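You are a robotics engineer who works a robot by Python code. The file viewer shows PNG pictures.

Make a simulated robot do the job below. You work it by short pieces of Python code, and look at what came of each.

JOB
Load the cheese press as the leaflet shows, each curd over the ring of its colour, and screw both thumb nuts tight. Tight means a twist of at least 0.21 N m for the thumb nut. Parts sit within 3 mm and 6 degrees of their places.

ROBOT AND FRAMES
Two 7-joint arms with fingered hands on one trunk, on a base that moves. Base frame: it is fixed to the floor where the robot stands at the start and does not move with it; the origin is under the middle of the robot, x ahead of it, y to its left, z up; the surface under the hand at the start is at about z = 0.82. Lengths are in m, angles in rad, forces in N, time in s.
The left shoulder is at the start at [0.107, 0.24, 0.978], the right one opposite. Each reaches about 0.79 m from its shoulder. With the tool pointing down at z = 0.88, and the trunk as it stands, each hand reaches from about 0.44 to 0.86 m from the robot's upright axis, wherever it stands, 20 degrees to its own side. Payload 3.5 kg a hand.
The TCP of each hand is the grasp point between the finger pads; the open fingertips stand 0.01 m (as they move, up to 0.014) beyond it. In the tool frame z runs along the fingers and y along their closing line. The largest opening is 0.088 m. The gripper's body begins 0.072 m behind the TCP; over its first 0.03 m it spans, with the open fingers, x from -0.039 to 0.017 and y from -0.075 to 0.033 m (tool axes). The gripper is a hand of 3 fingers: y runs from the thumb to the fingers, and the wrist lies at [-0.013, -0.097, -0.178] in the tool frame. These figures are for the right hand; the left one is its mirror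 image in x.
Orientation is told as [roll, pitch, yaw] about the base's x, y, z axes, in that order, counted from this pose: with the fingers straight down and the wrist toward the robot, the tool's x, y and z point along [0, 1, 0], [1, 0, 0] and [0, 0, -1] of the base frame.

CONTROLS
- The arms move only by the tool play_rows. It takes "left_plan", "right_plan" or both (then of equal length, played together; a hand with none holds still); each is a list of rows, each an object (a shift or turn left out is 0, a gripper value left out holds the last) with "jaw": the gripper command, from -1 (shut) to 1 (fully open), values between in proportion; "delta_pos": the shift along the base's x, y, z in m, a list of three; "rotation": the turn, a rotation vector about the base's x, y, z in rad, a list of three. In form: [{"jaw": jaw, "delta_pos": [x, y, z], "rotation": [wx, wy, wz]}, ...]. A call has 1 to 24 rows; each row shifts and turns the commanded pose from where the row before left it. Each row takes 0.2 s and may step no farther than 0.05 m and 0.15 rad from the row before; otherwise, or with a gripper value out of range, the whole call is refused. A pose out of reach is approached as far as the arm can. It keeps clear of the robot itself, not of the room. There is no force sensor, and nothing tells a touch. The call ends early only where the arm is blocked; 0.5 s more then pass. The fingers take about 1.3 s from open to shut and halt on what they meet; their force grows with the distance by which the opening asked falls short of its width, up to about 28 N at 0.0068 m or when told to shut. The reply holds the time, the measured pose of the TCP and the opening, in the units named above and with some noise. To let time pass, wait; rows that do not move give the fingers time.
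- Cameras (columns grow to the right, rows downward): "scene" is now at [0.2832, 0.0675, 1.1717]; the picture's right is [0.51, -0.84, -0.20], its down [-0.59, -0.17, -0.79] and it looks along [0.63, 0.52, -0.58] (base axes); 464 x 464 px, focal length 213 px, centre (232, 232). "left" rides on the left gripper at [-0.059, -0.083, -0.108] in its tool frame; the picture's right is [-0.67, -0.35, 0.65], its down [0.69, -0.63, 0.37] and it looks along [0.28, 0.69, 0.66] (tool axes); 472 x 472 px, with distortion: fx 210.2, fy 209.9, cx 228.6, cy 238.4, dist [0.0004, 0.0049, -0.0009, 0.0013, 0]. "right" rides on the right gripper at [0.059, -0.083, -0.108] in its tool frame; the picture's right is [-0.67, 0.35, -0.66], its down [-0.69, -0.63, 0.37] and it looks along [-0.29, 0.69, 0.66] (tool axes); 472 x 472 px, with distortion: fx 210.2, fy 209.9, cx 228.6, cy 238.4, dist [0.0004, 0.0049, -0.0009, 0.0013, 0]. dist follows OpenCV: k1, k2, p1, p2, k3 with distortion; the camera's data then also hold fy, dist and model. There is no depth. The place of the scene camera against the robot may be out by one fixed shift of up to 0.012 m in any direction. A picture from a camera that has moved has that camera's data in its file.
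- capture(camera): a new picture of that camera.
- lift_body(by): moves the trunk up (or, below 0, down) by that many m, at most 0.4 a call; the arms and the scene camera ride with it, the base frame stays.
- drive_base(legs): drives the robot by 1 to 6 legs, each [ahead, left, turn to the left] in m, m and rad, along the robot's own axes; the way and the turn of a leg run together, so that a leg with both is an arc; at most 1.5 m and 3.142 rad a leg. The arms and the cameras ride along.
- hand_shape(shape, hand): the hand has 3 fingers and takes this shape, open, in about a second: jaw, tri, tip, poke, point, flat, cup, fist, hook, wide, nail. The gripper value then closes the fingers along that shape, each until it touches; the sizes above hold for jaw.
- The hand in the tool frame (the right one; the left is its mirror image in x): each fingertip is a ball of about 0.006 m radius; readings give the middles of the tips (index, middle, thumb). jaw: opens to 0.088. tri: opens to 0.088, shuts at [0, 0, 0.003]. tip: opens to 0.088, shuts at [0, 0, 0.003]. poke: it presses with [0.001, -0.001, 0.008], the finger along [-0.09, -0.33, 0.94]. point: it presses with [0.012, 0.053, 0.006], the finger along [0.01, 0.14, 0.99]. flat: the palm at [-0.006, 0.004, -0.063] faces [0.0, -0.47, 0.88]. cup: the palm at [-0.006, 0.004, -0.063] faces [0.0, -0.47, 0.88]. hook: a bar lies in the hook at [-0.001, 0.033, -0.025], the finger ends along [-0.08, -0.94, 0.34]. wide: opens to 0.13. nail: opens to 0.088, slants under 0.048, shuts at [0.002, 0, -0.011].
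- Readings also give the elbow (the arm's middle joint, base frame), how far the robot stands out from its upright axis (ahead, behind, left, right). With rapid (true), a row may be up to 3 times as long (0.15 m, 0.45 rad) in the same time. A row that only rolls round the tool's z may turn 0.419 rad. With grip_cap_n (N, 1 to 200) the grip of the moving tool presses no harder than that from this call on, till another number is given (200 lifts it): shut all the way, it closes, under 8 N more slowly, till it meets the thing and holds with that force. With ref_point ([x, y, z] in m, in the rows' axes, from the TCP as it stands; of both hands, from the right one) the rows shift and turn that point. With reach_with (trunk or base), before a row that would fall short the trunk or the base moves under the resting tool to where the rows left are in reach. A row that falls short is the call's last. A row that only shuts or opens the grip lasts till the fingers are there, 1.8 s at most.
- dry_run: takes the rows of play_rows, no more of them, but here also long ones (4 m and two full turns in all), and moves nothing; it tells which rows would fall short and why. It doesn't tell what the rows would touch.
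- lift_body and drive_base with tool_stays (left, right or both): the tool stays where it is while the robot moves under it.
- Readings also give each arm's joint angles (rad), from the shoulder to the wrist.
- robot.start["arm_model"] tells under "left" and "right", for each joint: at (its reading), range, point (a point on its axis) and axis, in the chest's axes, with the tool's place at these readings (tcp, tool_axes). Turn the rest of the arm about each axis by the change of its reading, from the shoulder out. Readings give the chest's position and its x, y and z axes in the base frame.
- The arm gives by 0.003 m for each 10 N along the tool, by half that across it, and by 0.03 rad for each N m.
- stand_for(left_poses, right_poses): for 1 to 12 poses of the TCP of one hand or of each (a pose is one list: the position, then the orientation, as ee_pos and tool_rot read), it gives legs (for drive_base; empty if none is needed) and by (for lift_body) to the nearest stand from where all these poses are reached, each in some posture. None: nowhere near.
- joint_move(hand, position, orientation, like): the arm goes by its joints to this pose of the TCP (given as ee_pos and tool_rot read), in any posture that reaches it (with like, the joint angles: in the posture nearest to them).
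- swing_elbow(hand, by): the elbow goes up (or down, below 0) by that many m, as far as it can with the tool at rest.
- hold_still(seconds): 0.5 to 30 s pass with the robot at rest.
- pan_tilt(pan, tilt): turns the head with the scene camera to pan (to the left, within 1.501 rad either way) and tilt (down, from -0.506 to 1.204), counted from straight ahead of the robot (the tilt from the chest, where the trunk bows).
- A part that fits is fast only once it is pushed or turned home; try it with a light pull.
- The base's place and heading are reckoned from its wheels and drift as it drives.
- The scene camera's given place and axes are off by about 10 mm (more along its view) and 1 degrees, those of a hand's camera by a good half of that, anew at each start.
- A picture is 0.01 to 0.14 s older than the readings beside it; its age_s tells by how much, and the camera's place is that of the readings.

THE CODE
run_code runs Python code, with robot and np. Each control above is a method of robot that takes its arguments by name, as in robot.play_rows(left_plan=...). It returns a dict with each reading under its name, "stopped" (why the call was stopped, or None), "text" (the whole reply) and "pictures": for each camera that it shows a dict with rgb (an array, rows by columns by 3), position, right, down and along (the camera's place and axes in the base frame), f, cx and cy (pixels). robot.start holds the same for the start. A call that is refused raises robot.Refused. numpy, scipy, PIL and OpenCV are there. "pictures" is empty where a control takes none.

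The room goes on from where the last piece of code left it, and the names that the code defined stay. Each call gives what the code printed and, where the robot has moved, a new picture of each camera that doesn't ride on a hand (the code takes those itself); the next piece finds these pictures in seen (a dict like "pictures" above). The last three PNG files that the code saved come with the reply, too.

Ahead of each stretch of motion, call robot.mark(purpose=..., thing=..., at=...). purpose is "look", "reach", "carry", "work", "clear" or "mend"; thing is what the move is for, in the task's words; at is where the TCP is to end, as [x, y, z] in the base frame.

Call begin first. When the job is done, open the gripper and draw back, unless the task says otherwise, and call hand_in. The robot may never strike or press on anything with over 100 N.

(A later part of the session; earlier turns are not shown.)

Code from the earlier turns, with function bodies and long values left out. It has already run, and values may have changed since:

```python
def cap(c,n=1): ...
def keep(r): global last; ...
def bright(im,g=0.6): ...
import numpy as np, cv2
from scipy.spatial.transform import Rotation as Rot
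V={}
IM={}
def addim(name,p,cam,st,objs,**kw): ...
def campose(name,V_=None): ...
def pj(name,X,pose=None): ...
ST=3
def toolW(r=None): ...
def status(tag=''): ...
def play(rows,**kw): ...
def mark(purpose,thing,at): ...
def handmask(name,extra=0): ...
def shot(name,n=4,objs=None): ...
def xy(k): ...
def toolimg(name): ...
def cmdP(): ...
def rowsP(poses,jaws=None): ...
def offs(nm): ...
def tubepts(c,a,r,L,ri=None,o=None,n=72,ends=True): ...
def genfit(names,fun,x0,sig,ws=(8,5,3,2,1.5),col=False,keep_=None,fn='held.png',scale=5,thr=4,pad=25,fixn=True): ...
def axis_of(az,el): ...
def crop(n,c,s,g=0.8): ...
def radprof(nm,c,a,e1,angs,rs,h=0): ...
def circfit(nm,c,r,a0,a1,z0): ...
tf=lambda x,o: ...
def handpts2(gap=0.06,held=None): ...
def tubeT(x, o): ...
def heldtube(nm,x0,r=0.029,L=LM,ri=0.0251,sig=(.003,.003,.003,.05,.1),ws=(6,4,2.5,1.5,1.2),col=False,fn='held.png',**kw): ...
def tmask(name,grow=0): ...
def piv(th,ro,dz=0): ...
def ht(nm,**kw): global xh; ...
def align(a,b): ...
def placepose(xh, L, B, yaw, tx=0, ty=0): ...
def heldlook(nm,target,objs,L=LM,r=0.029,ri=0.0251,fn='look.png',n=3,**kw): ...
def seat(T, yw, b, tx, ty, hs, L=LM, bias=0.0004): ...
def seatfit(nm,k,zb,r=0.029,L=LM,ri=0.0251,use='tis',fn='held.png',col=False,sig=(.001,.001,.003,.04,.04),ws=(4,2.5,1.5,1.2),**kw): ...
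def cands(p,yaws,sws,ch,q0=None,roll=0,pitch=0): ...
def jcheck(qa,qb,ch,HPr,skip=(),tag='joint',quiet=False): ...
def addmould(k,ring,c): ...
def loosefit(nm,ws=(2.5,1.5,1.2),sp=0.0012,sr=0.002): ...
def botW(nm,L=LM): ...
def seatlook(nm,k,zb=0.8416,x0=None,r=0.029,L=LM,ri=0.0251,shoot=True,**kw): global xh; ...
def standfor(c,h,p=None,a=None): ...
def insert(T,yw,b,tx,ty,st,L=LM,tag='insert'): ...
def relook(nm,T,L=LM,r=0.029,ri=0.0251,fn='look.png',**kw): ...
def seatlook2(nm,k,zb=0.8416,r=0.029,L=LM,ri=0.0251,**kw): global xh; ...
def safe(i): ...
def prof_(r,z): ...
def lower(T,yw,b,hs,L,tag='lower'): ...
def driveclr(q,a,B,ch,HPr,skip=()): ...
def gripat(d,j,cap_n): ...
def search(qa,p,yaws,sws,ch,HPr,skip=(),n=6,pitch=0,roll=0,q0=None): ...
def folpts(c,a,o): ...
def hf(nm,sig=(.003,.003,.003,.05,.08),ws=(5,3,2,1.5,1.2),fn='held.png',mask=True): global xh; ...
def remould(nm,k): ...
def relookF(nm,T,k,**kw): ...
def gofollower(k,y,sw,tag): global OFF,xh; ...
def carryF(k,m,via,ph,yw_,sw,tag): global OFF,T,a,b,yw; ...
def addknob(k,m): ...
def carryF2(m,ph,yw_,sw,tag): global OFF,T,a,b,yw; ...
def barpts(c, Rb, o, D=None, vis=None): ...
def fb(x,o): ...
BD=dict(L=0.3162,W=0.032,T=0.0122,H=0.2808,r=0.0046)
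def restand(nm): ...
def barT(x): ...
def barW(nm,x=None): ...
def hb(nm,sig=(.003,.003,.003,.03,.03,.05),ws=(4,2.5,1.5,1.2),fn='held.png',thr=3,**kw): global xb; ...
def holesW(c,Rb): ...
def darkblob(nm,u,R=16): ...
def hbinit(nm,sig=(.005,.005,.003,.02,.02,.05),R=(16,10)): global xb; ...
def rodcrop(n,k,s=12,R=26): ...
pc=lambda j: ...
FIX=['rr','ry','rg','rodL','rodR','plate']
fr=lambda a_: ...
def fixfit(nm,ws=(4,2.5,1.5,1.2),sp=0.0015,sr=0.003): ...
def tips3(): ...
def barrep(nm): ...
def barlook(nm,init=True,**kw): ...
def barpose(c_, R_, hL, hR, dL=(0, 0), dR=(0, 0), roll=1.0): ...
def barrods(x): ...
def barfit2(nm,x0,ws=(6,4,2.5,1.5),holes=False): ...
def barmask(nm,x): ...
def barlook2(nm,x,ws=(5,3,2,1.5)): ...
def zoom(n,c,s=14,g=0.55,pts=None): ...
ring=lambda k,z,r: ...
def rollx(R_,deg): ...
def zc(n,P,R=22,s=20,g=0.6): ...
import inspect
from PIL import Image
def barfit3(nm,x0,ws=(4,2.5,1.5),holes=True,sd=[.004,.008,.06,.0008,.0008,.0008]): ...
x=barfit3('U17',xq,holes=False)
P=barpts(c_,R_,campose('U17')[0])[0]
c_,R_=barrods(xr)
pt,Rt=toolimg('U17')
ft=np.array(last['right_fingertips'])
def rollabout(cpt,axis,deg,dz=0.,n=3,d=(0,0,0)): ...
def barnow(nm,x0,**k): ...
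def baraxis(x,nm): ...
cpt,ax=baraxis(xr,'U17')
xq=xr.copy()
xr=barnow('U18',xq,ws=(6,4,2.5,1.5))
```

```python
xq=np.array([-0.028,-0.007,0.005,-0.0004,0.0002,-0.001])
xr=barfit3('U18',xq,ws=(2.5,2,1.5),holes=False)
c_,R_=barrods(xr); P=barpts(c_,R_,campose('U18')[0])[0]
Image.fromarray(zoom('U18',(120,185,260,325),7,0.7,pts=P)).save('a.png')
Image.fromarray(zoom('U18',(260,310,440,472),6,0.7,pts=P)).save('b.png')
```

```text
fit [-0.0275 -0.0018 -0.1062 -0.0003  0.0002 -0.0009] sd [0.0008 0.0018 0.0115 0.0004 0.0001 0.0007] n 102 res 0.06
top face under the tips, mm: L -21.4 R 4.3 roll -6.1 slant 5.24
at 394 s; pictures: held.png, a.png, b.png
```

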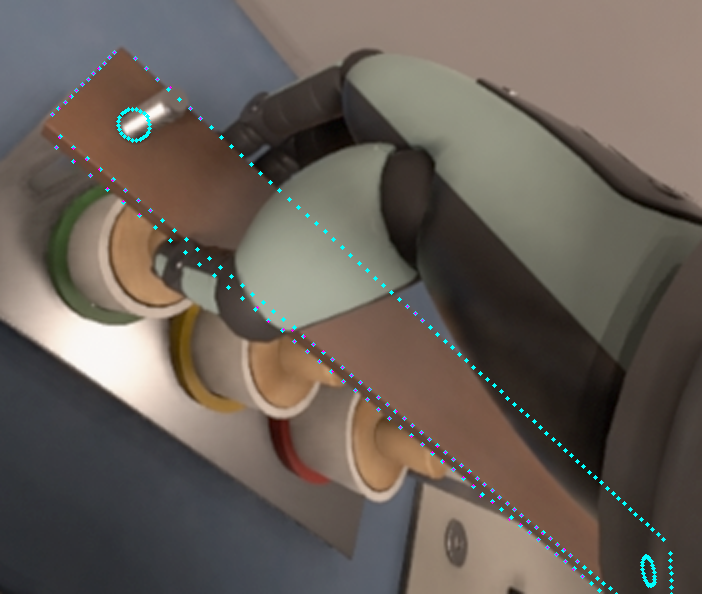

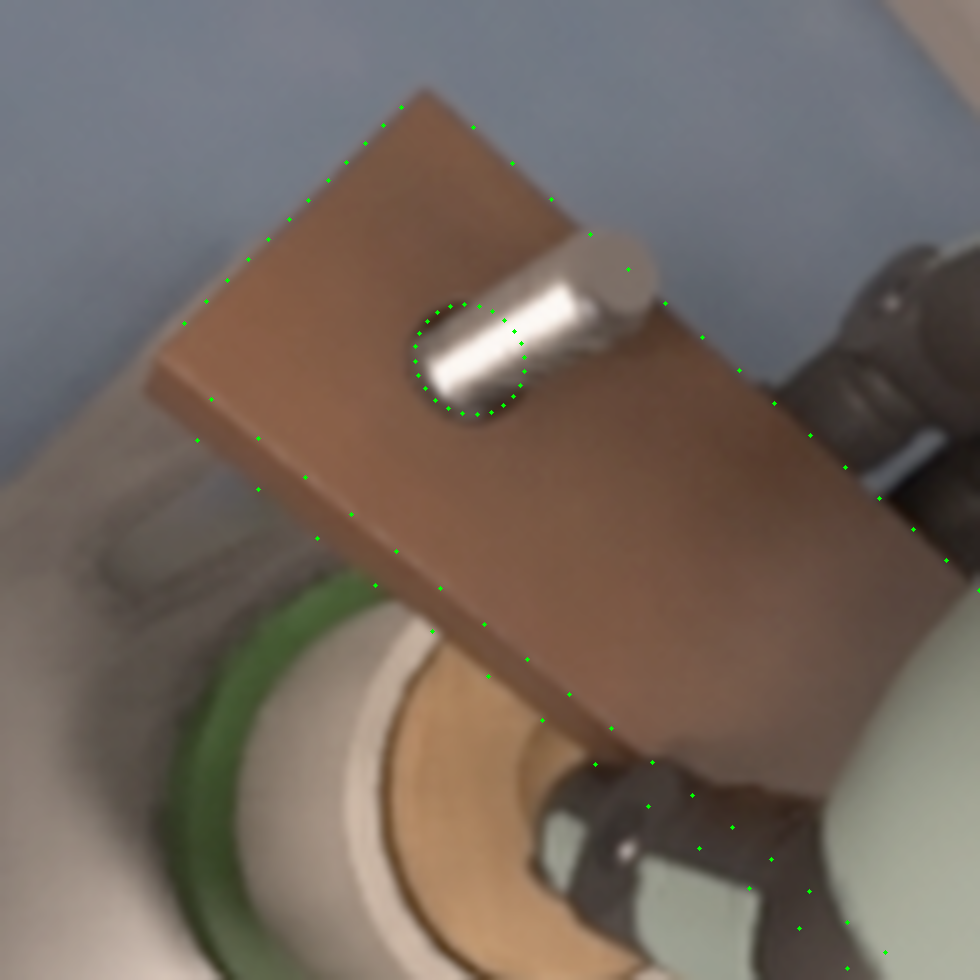

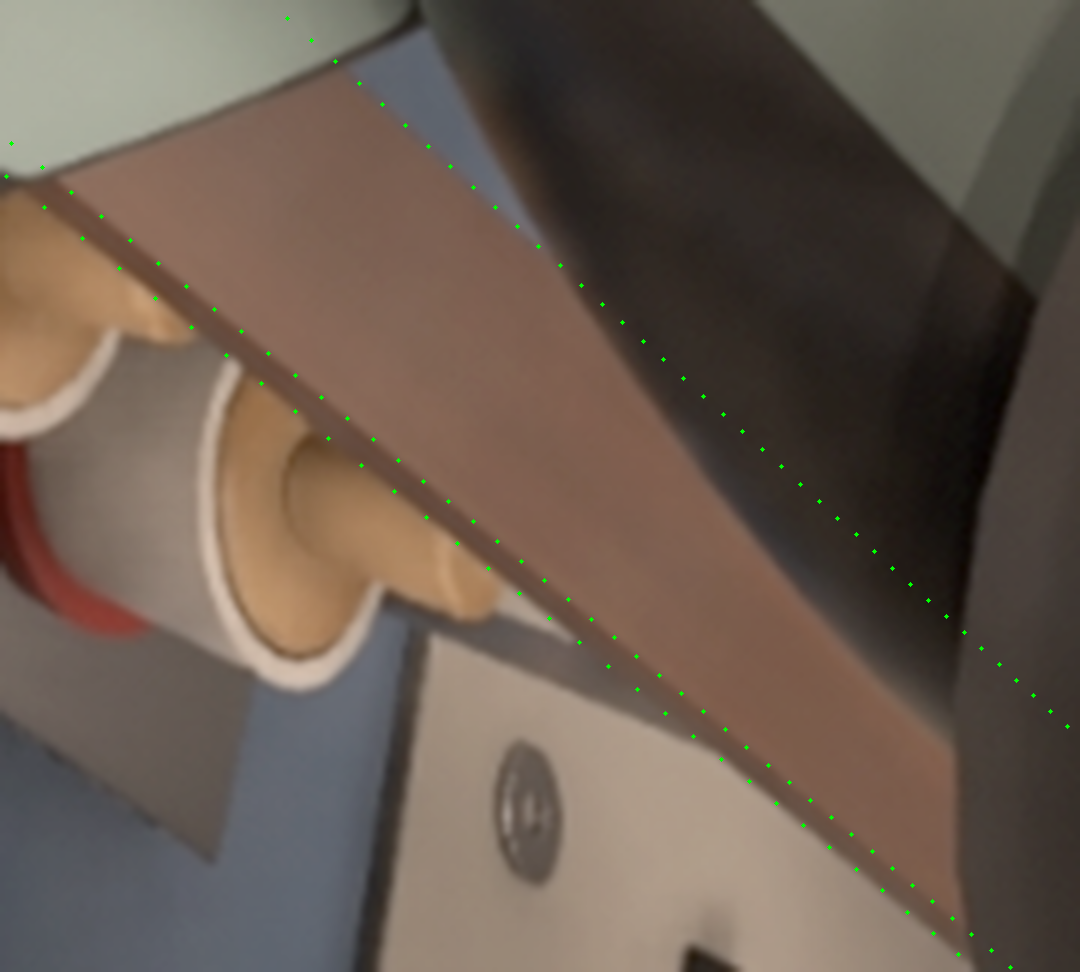

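```python
c_,R_=barrods(xr); pt,Rt=toolimg('U18'); print(((pt+np.array(last['right_fingertips'])@Rt.T-c_)@R_*1000).round(1).tolist())
cpt=c_-R_[:,2]*BD['T']/2+R_[:,1]*0.04-offs('U18')[0]; ax=np.array([1.,0.026,0]); ax/=np.linalg.norm(ax)
P_=rollabout(cpt,ax,4.0,n=5)
mark('mend','bar',P_[-1][0]); print(P_[-1][0])
play(rowsP(P_)); status('levelled')
xq=xr.copy(); xq[0]+=0.007; xq[1]-=0.009
xr=barnow('U19',xq,ws=(3,2,1.5))
c_,R_=barrods(xr); P=barpts(c_,R_,campose('U19')[0])[0]
Image.fromarray(zoom('U19',(120,185,260,325),7,0.7,pts=P)).save('a.png')
Image.fromarray(zoom('U19',(260,310,440,472),6,0.7,pts=P)).save('b.png')
```

```text
[[8.1, 109.7, -22.8], [2.9, 93.0, -22.6], [-19.4, 103.0, -15.0]]
[0.3685 0.8576 0.9449]
levelled t 395.7 tcp [0.3698 0.8576 0.9409] yaw 1.1 err mm [ 1.3 -0.  -4. ] mrad [ 6. -7.  9.] gap 0.0166 q [ 0.15  1.22 -0.22  1.47  1.24 -1.66  2.14] sw 100 clr 0.054 
{'U19': (183, 0.2)}
fit [-0.022  -0.0044 -0.2433 -0.0004 -0.0001 -0.0007] sd [0.002  0.0022 0.0187 0.0007 0.0002 0.0008] n 72 res 0.5
top face under the tips, mm: L -15.9 R 1.7 roll -13.9 slant 3.60
tips/bar [[5.1, 108.9, -26.6], [0.2, 93.9, -25.4], [-20.7, 103.7, -14.4]] offs [-1.7 -0.8 -4.5] imfit [-0.6, 3.0, -1.9, 2.9, -6.4, -9.9]
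at 396 s; pictures: scene, held.png, a.png, b.png
```

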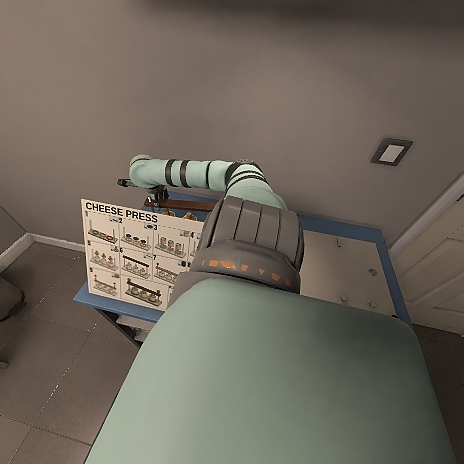

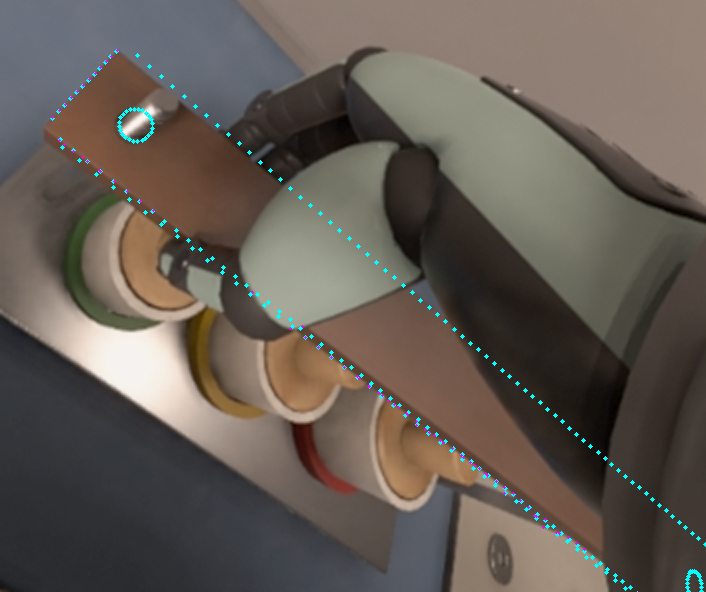

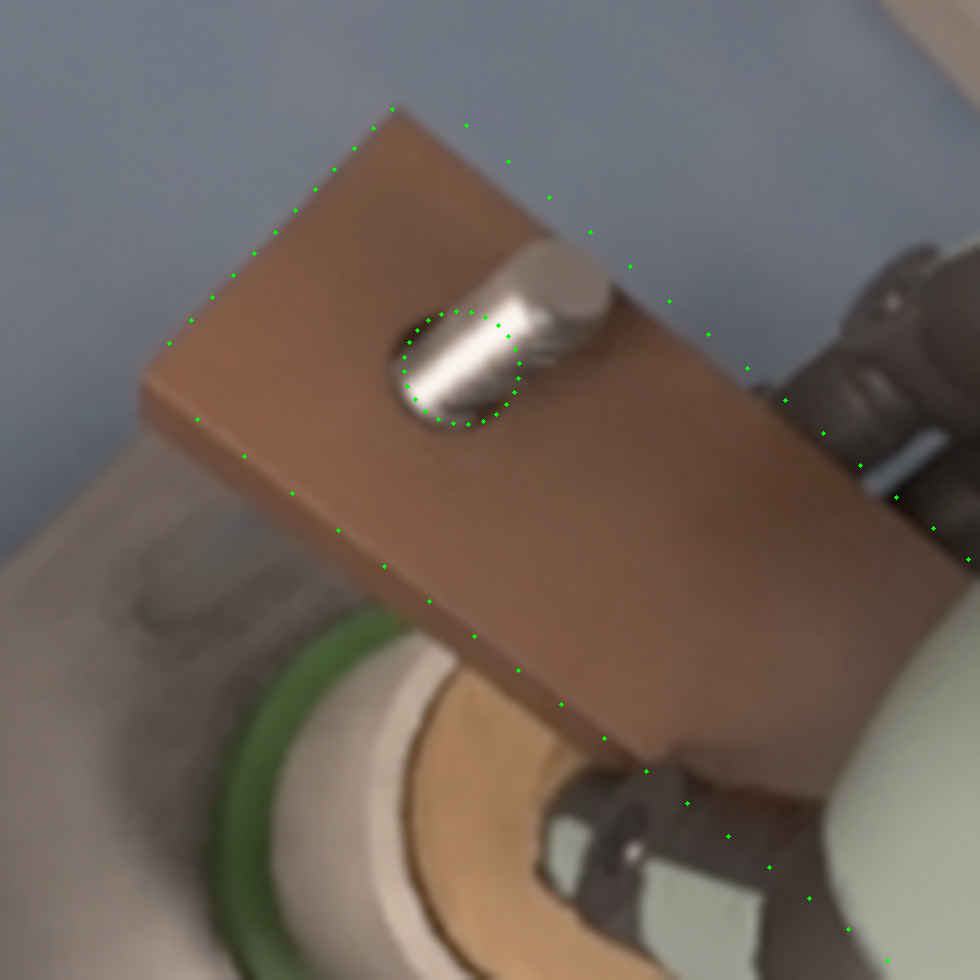

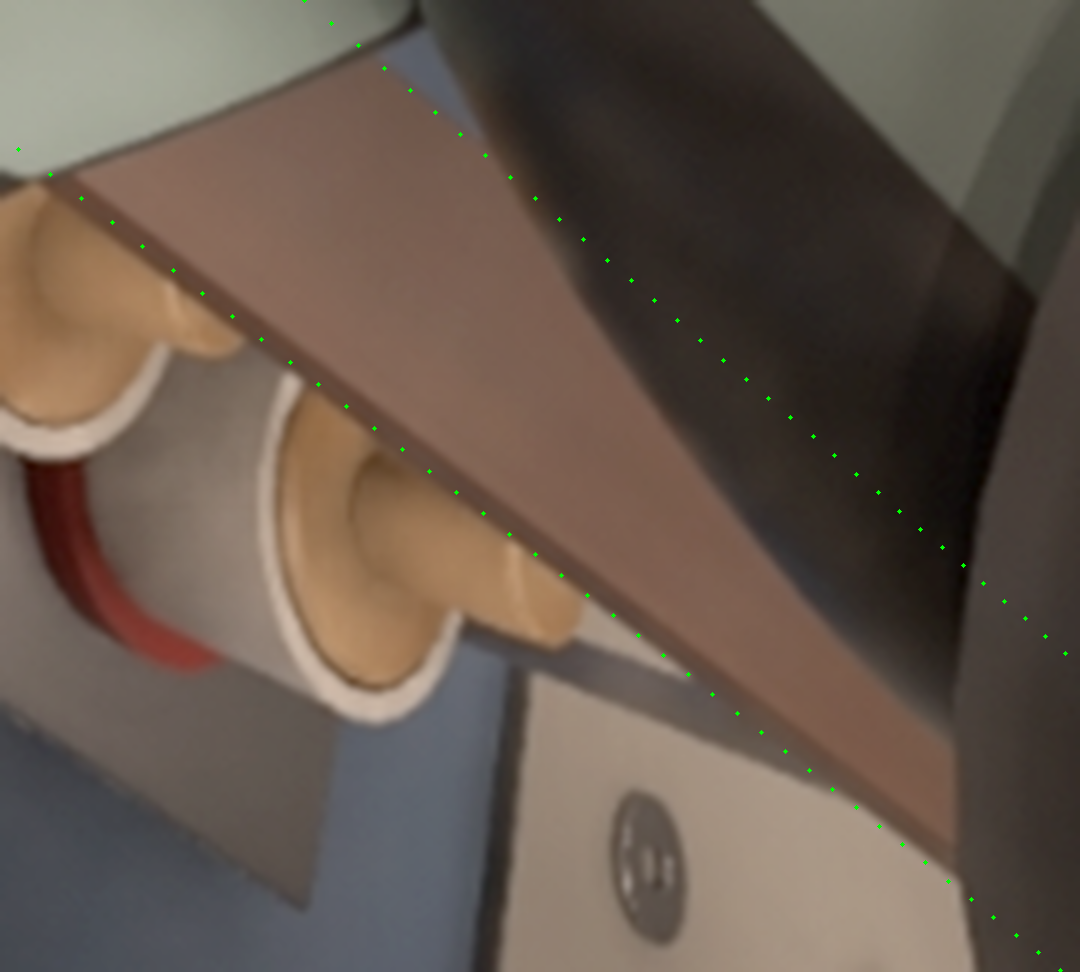

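```python
from scipy.ndimage import gaussian_filter, map_coordinates
from scipy.optimize import minimize
def gradimg(nm,s=0.7):
    g=np.log(IM[nm]['p']['rgb'].astype(float)+6); return [np.stack([gaussian_filter(g[...,c],s,order=o) for c in range(3)],-1) for o in ((0,1),(1,0))]
def barscore(nm,x,G,vis,sel=None):
    c_,R_=barrods(x); o,Rc_=campose(nm); P,T,K=barpts(c_,R_,o,vis=vis)
    u=pj(nm,P); t=pj(nm,P+T*1e-4)-u; t/=np.linalg.norm(t,axis=1)[:,None]; n=np.c_[-t[:,1],t[:,0]]
    if sel is None:
        ok=((P-o)@Rc_[:,2]>0.03)&(u.min(1)>6)&(u.max(1)<465); ui=np.clip(u.round().astype(int),0,471); return ok&~IM[nm]['mask'][ui[:,1],ui[:,0]]&~np.isin(K,['L','R','m'])
    u=u[sel];n=n[sel];K=K[sel]
    d=np.stack([map_coordinates(G[0][...,c],[u[:,1],u[:,0]],order=1)*n[:,0]+map_coordinates(G[1][...,c],[u[:,1],u[:,0]],order=1)*n[:,1] for c in range(3)],1)
    v=np.linalg.norm(d,axis=1); w={k:np.sqrt(v[K==k]).mean() for k in set(K)}
    return sum(w.values())-0.5*w.get('n',0)
def barsearch(nm,x0,rng=(.005,.012,.1),n=500,seed=0):
    handmask(nm,3); G=gradimg(nm); c_,R_=barrods(x0); vis=(campose(nm)[0]-c_)@R_; vis[0]=np.sign(vis[0])*0.1; sel=barscore(nm,x0,G,vis); rs=np.random.RandomState(seed)
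    sc=np.array([.001,.003,.02,.0005,.0005,.0005]); off0=np.array([-0.0003,0.0001,-0.0005])
    f=lambda z:-barscore(nm,z*sc,G,vis,sel)+0.003*np.sum(((z[3:]*sc[3:]-off0)/0.0006)**2)
    C=np.tile(x0,(n,1)); C[:,:3]+=rs.uniform(-1,1,(n,3))*rng; C[:,3:]=off0; s=np.array([f(c/sc) for c in C]); out=[]
    for i in np.argsort(s)[:5]:
        z0=C[i]/sc; r=minimize(f,z0,method='Nelder-Mead',options=dict(initial_simplex=np.vstack([z0,z0+np.eye(6)*.6]),xatol=.03,fatol=1e-4,maxfev=350)); out.append((r.fun,r.x*sc))
    out.sort(key=lambda a:a[0])
    for s_,x in out[:3]: print('  %.3f L %.1f R %.1f roll %.1f'%(s_,(x[0]+BD['T']/2)*1000,(x[1]+BD['T']/2)*1000,np.degrees(x[2])),(x[3:]*1000).round(1))
    x=out[0][1]; P=barpts(*barrods(x),campose(nm)[0],vis=vis)[0]; return x,P
import time; t0=time.time()
x17,_=barsearch('U17',np.array([-0.0324,-0.007,-0.1,0,0,0]))
x18,_=barsearch('U18',np.array([-0.0275,-0.002,-0.05,0,0,0]))
xr,P=barsearch('U19',np.array([-0.023,-0.008,-0.05,0,0,0])); print(time.time()-t0)
Image.fromarray(zoom('U19',(120,185,260,325),7,0.7,pts=P)).save('a.png')
Image.fromarray(zoom('U19',(260,310,440,472),6,0.7,pts=P)).save('b.png')
```

```text
-1.903 L -27.2 R -2.4 roll -6.7 [ 0.3 -0.  -0.6]
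  -1.902 L -26.9 R -2.6 roll -6.4 [-0.  -0.  -0.5]
  -1.902 L -26.9 R -2.6 roll -6.3 [-0.  -0.  -0.5]
  -1.780 L -21.7 R 4.6 roll -6.7 [-0.3  0.1 -0.8]
  -1.778 L -21.3 R 4.2 roll -6.4 [-0.4  0.1 -0.8]
  -1.775 L -21.4 R 3.2 roll -6.7 [-0.4  0.  -0.3]
  -1.798 L -19.8 R 10.2 roll -6.7 [-0.1  0.3 -0.3]
  -1.797 L -19.8 R 10.2 roll -6.7 [-0.1  0.3 -0.3]
  -1.796 L -19.5 R 10.1 roll -6.6 [-0.3  0.3 -0.2]
6.868058919906616
at 396 s; pictures: a.png, b.png
```

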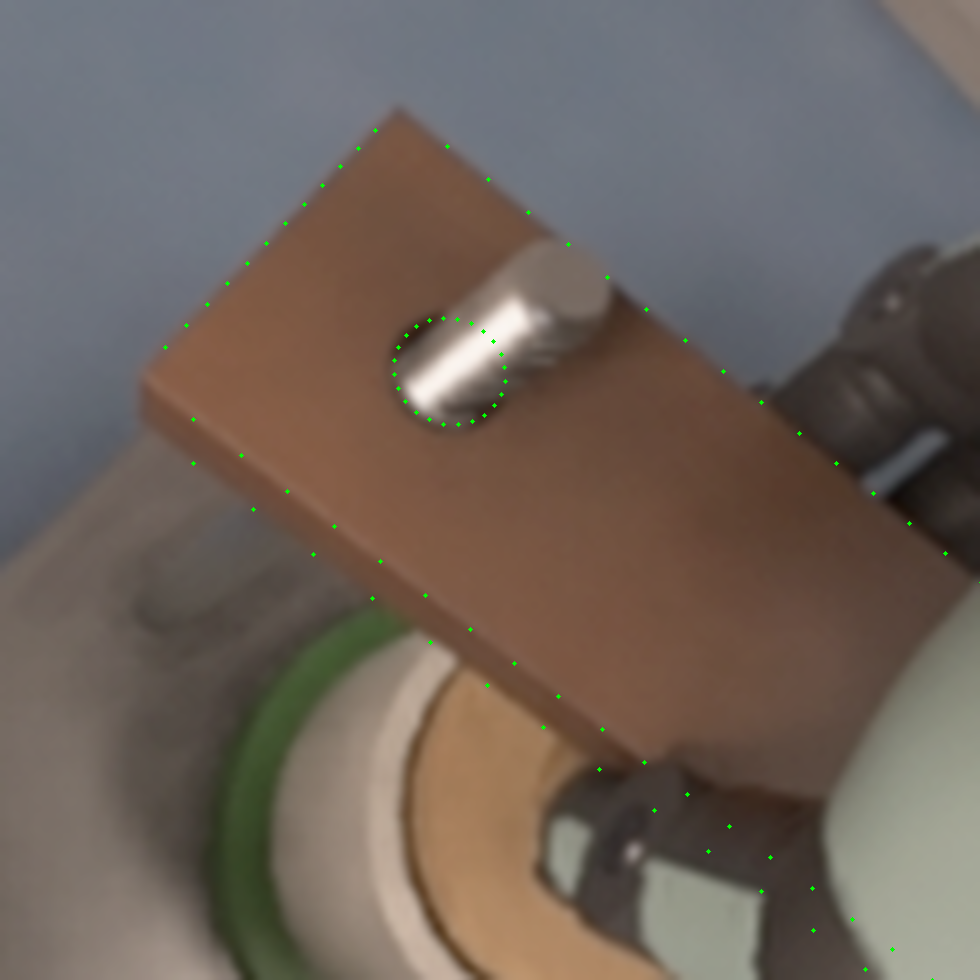

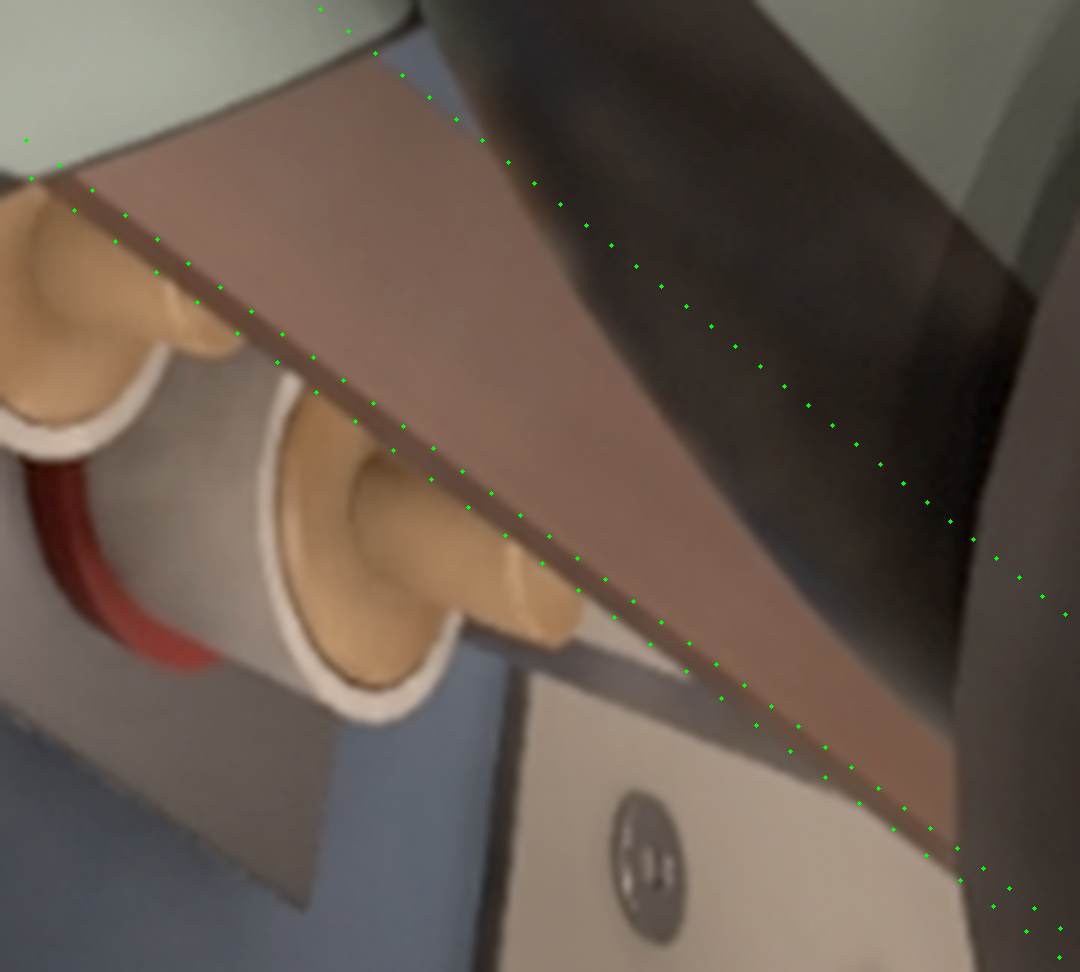

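```python
def barnow(nm,x0,rng=(.005,.016,.1),pics=True):
    shot(nm); barmask(nm,x0); fixfit(nm); x,P=barsearch(nm,x0,rng,n=700)
    c_,R_=barrods(x); pt,Rt=toolimg(nm); ft=np.array(last['right_fingertips'])
    print('tips/bar',((pt+ft@Rt.T-c_)@R_*1000).round(1).tolist(),'offs',(offs(nm)[0]*1000).round(1),'imfit',[round(float(V.get(f'i{nm}_{i}',0))*1000,1) for i in range(6)])
    o,Rc_=campose(nm); P=P[(P-o)@Rc_[:,2]>0.03]
    Image.fromarray(zoom(nm,(90,150,440,472),3,0.7,pts=P)).save('a.png'); return x
c_,R_=barrods(xr)
cpt=c_-R_[:,2]*BD['T']/2+R_[:,1]*0.14-offs('U19')[0]
P_=rollabout(cpt,ax,2.5,dz=-0.0033,n=6)
mark('mend','bar',P_[-1][0]); print(cmdP()[0],P_[-1][0])
play(rowsP(P_)); status('eased')
xq=xr.copy(); xq[1]=-0.008
xr=barnow('U20',xq)
```

```text
[0.3685 0.8576 0.9449] [0.3685 0.8581 0.9399]
eased t 397.2 tcp [0.369  0.8577 0.9399] yaw 1.6 err mm [ 0.5 -0.4 -0. ] mrad [ 6. -3.  8.] gap 0.0163 q [ 0.11  1.22 -0.2   1.48  1.21 -1.6   2.13] sw 99 clr 0.054 
{'U20': (192, 0.22)}
  -1.516 L -19.5 R 17.0 roll -7.9 [ 0.2  0.7 -0.3]
  -1.512 L -19.2 R 15.3 roll -7.6 [ 0.1  0.6 -0.1]
  -1.512 L -19.2 R 15.3 roll -7.5 [ 0.1  0.6 -0.1]
tips/bar [[7.0, 111.3, -24.4], [1.1, 95.4, -23.8], [-18.8, 103.7, -17.2]] offs [-1.3 -0.8 -0.3] imfit [0.4, 2.7, -1.8, 2.7, -6.6, -9.7]
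at 397 s; pictures: scene, a.png
```

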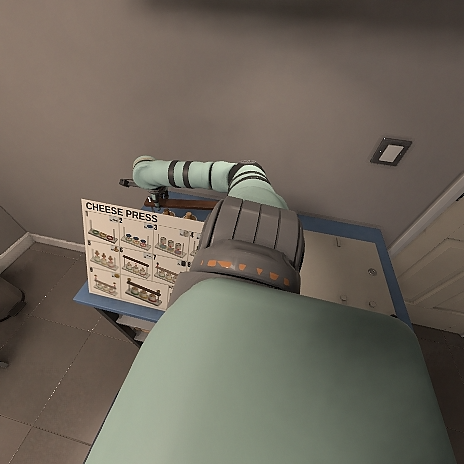

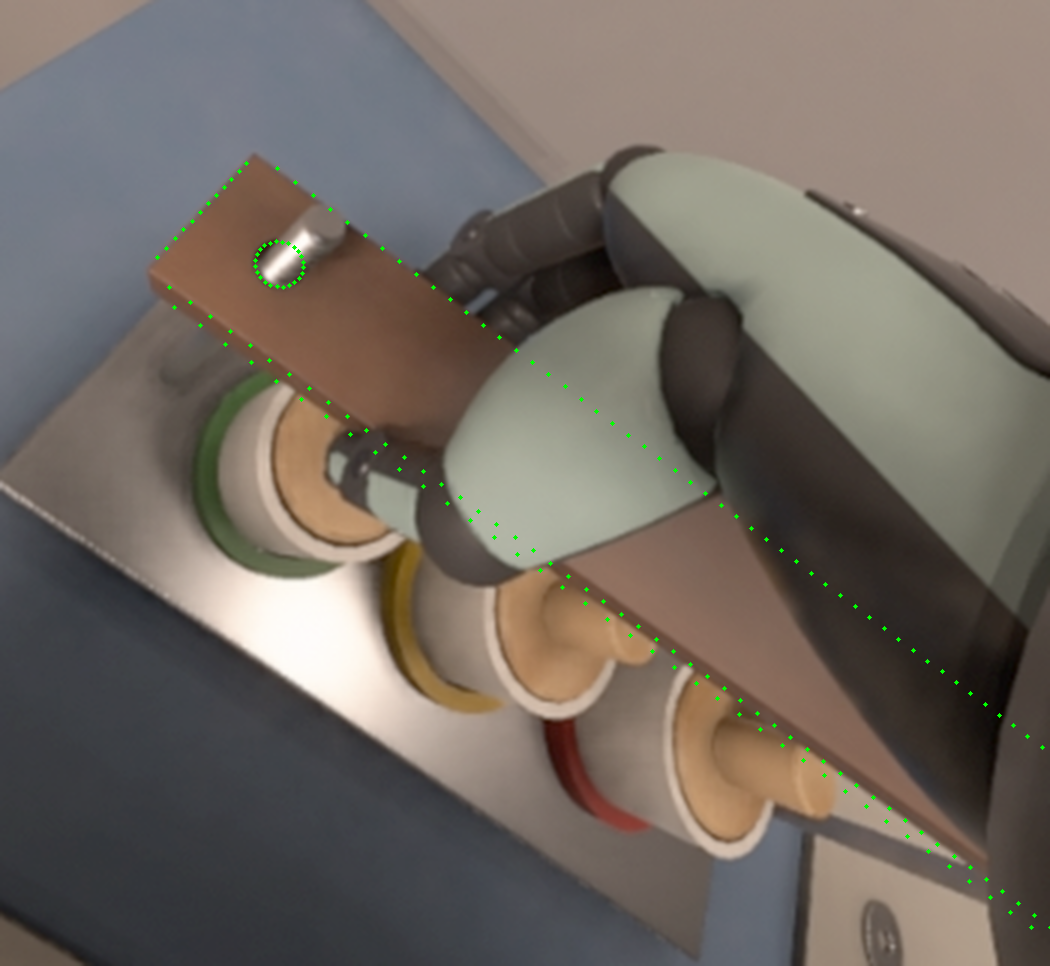

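```python
def barsearch(nm,x0,rng=(.005,.012,.1),n=500,seed=0,swing=0.0):
    handmask(nm,3); G=gradimg(nm); c_,R_=barrods(x0); vis=(campose(nm)[0]-c_)@R_; vis[0]=np.sign(vis[0])*0.1; sel=barscore(nm,x0,G,vis); rs=np.random.RandomState(seed)
    sc=np.array([.001,.003,.02,.0005,.0005,.0005+swing/10]); off0=np.array([-0.0002,0.0002,-0.0005 if not swing else x0[5]]); sd=np.array([.0006,.0006,.0006+swing])
    f=lambda z:-barscore(nm,z*sc,G,vis,sel)+0.003*np.sum(((z[3:]*sc[3:]-off0)/sd)**2)
    C=np.tile(x0,(n,1)); C[:,:3]+=rs.uniform(-1,1,(n,3))*rng; C[:,3:]=off0; C[:,5]+=rs.uniform(-1,1,n)*swing; s=np.array([f(c/sc) for c in C]); out=[]
    for i in np.argsort(s)[:7]:
        z0=C[i]/sc; r=minimize(f,z0,method='Nelder-Mead',options=dict(initial_simplex=np.vstack([z0,z0+np.eye(6)*.6]),xatol=.03,fatol=1e-4,maxfev=500)); out.append((r.fun,r.x*sc))
    out.sort(key=lambda a:a[0])
    for s_,x in out[:3]: print('  %.3f L %.1f R %.1f roll %.1f'%(s_,(x[0]+BD['T']/2)*1000,(x[1]+BD['T']/2)*1000,np.degrees(x[2])),(x[3:]*1000).round(1))
    x=out[0][1]; P=barpts(*barrods(x),campose(nm)[0],vis=vis)[0]; return x,P
x19,_=barsearch('U19',np.array([-0.026,0.0,-0.11,0,0,0]),rng=(.003,.015,.04),n=1200,swing=0.015)
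xr,P=barsearch('U20',np.array([-0.026,0.0,-0.11,0,0,0.005]),rng=(.003,.02,.04),n=2000,swing=0.02)
Image.fromarray(zoom('U20',(120,185,260,325),7,0.7,pts=P)).save('a.png')
Image.fromarray(zoom('U20',(260,310,440,472),6,0.7,pts=P)).save('b.png')
s=cap('scene',6); Image.fromarray(cv2.resize(bright(s['rgb'][150:250,120:260],0.7),None,fx=8,fy=8,interpolation=cv2.INTER_LANCZOS4)).save('c.png')
```

```text
-1.823 L -19.5 R 6.4 roll -6.7 [-0.3  0.2  1.1]
  -1.821 L -19.4 R 2.6 roll -6.4 [-0.3  0.1  2.5]
  -1.820 L -19.6 R 7.7 roll -7.0 [-0.2  0.3  0.6]
  -1.879 L -18.4 R 7.8 roll -5.5 [-0.3  0.1  7.6]
  -1.874 L -19.6 R 9.8 roll -6.3 [0.3 0.6 6.7]
  -1.856 L -19.0 R -3.7 roll -5.5 [-0.   0.2 11.5]
at 397 s; pictures: a.png, b.png, c.png
```

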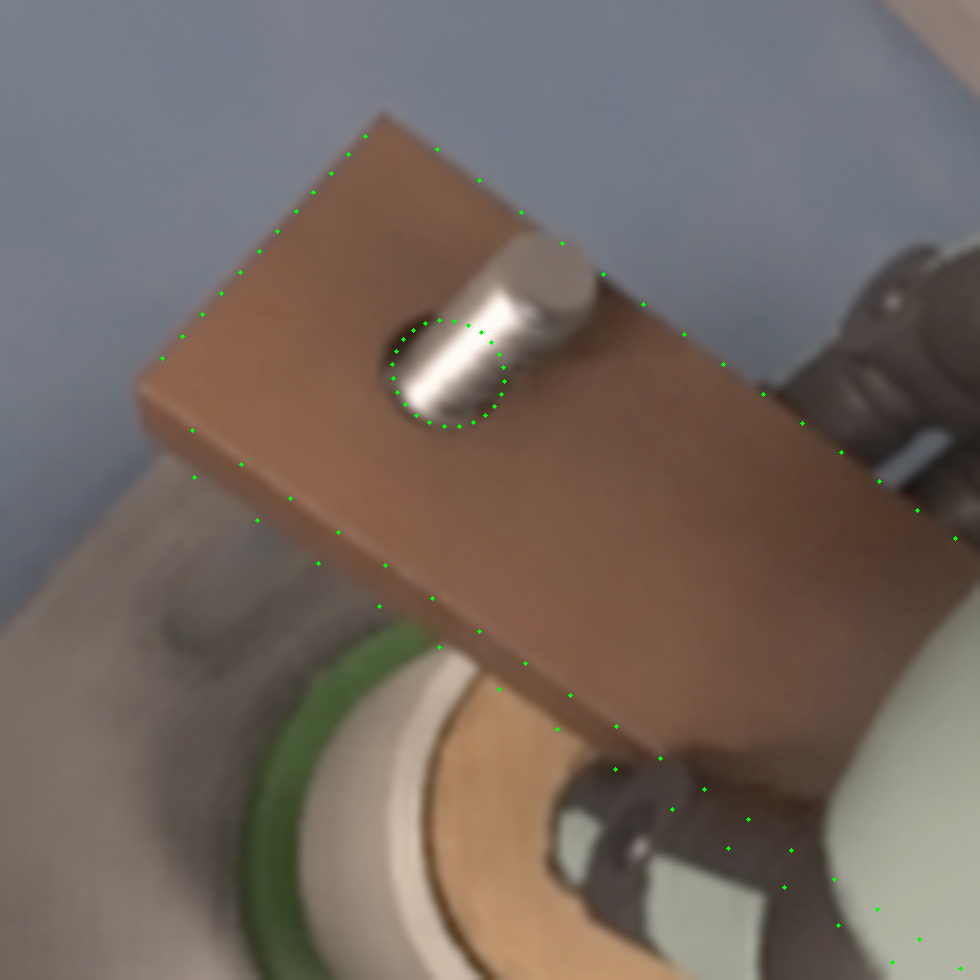

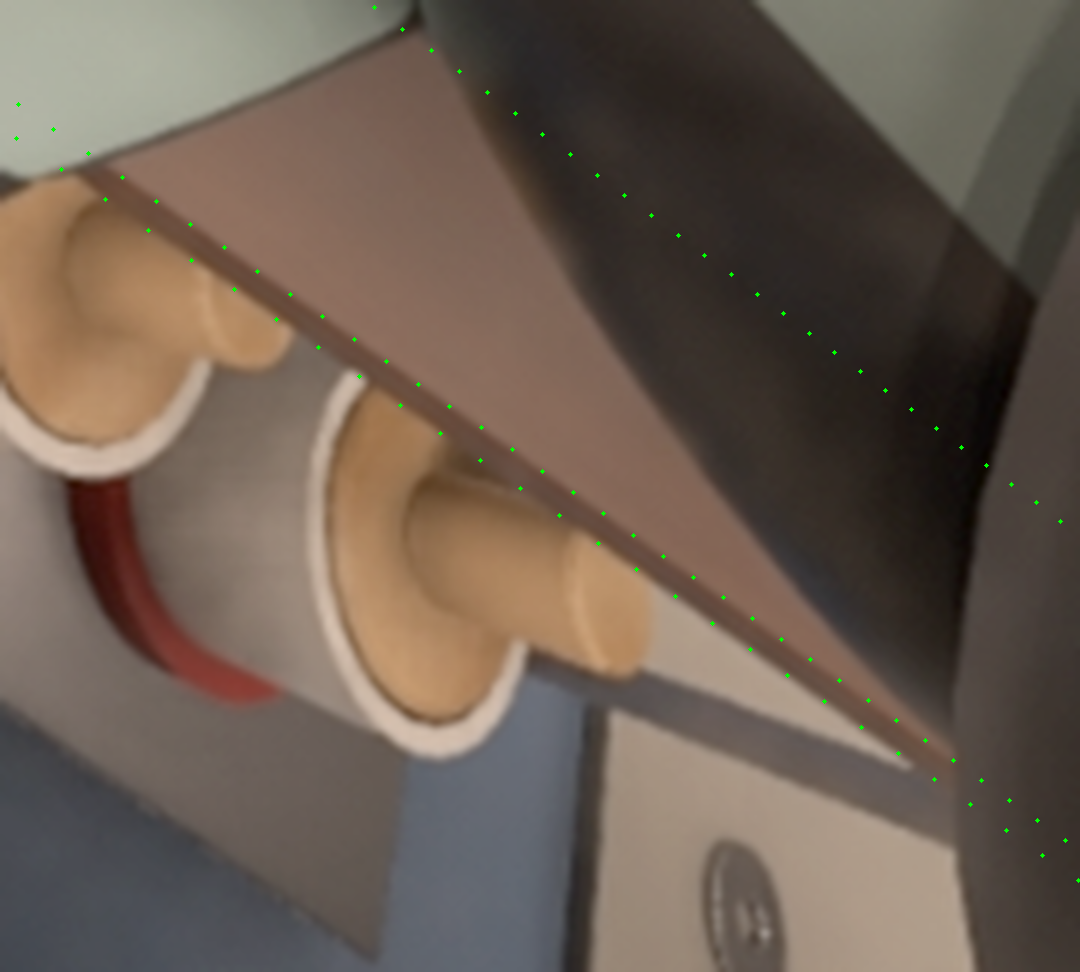

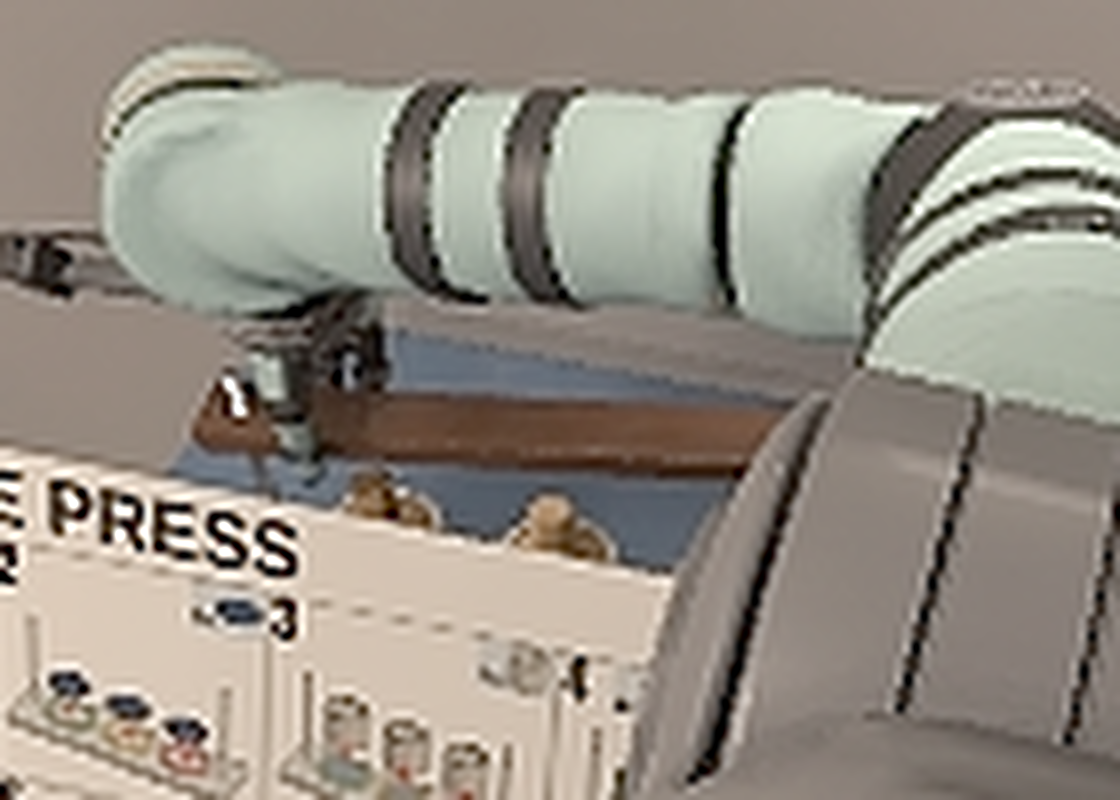

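```python
def barsearch2(nm,x0,Rfix,rng=(.003,.04),n=500,swing=0.012):
    handmask(nm,3); G=gradimg(nm); c_,R_=barrods(x0); vis=(campose(nm)[0]-c_)@R_; vis[0]=np.sign(vis[0])*0.1; sel=barscore(nm,x0,G,vis); rs=np.random.RandomState(0)
    sc=np.array([.001,.02,.0005,.0005,.0015]); mk=lambda z:np.array([z[0]*sc[0],Rfix-BD['T']/2,*(z[1:]*sc[1:])])
    f=lambda z:-barscore(nm,mk(z),G,vis,sel)+0.003*np.sum(((z[2:4]*sc[2:4]-[-.0002,.0002])/.0006)**2)
    C=np.tile(x0[[0,2,3,4,5]],(n,1)); C[:,:2]+=rs.uniform(-1,1,(n,2))*rng; C[:,4]+=rs.uniform(-1,1,n)*swing; s=np.array([f(c/sc) for c in C]); out=[]
    for i in np.argsort(s)[:4]:
        z0=C[i]/sc; r=minimize(f,z0,method='Nelder-Mead',options=dict(initial_simplex=np.vstack([z0,z0+np.eye(5)*.6]),xatol=.03,fatol=1e-4,maxfev=400)); out.append((r.fun,mk(r.x)))
    out.sort(key=lambda a:a[0]); s_,x=out[0]
    print('  %.3f L %.1f R %.1f roll %.1f'%(s_,(x[0]+BD['T']/2)*1000,(x[1]+BD['T']/2)*1000,np.degrees(x[2])),(x[3:]*1000).round(1)); return x
XS={R:barsearch2('U20',xr,R) for R in (0.0122,0.0,-0.012)}
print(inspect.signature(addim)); 
addim('U20s',s,'scene',ST,FIX,r=dict(last))
knobs=np.array([np.r_[xy(k),0.9215] for k in ('rr','ry','rg')])
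ims=[]
for R in (0.0122,-0.012):
    P=barpts(*barrods(XS[R]),campose('U20s')[0])[0]
    ims.append(zoom('U20s',(135,185,235,230),12,0.7,pts=np.vstack([P,knobs,tips3()])))
Image.fromarray(np.vstack(ims)).save('a.png')
```

```text
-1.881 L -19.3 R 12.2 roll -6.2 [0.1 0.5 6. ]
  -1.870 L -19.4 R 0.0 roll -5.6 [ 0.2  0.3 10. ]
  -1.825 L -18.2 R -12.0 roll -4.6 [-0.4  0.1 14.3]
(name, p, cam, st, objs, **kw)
at 397 s; pictures: a.png
```

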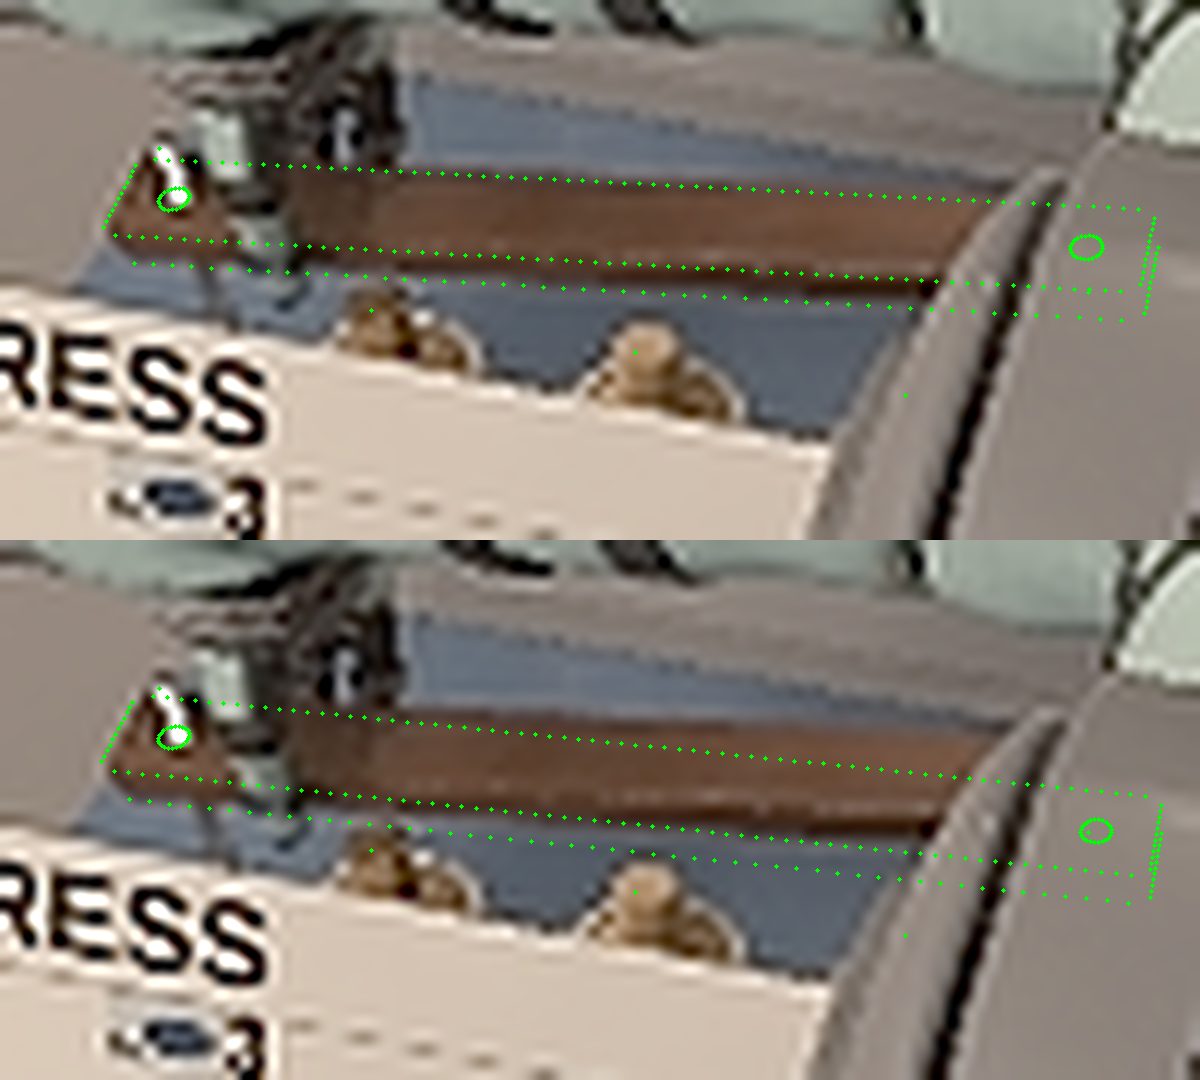

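```python
xr=XS[0.0122]
def barnow2(nm,x0,Rs=(0.0122,)):
    shot(nm); barmask(nm,x0); fixfit(nm)
    xs=[barsearch2(nm,x0,R) for R in Rs]; x=xs[0]
    c_,R_=barrods(x); pt,Rt=toolimg(nm); ft=np.array(last['right_fingertips'])
    print('tips/bar',((pt+ft@Rt.T-c_)@R_*1000).round(1).tolist(),'offs',(offs(nm)[0]*1000).round(1),'imfit',[round(float(V.get(f'i{nm}_{i}',0))*1000,1) for i in range(6)])
    s=cap('scene',6); addim(nm+'s',s,'scene',ST,FIX,r=dict(last)); P=barpts(c_,R_,campose(nm+'s')[0])[0]
    Image.fromarray(zoom(nm+'s',(135,185,235,230),12,0.7,pts=np.vstack([P,knobs,tips3()]))).save('b.png')
    o,Rc_=campose(nm); P=barpts(c_,R_,o,vis=np.array([-.1,.1,.1]))[0]; P=P[(P-o)@Rc_[:,2]>0.03]
    Image.fromarray(zoom(nm,(90,150,440,472),3,0.7,pts=P)).save('a.png'); return x
cL=np.r_[xy('rodL'),0.95]-offs('U20')[0]
P_=rollabout(cL,[0,0,1.],-1.2,n=4,d=(-0.0002,0,-0.0002))
mark('mend','bar',P_[-1][0]); print(cmdP()[0],P_[-1][0])
play(rowsP(P_)); status('swung')
xr=barnow2('U21',xr)
```

```text
[0.3685 0.8581 0.9399] [0.3675 0.8581 0.9397]
swung t 398.2 tcp [0.3687 0.8572 0.9395] yaw 0.8 err mm [ 1.3 -0.9 -0.2] mrad [ 1. -3. -0.] gap 0.0164 q [ 0.11  1.22 -0.2   1.49  1.21 -1.61  2.16] sw 99 clr 0.054 
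{'U21': (229, 0.19)}
  -1.909 L -18.5 R 12.2 roll -6.2 [-0.3  0.3  0.6]
tips/bar [[7.5, 110.6, -25.3], [1.7, 93.7, -26.7], [-18.3, 104.1, -18.5]] offs [-1.6 -1.  -0.5] imfit [-0.5, 2.4, -1.5, 2.4, -7.1, -9.3]
at 398 s; pictures: scene, b.png, a.png
```

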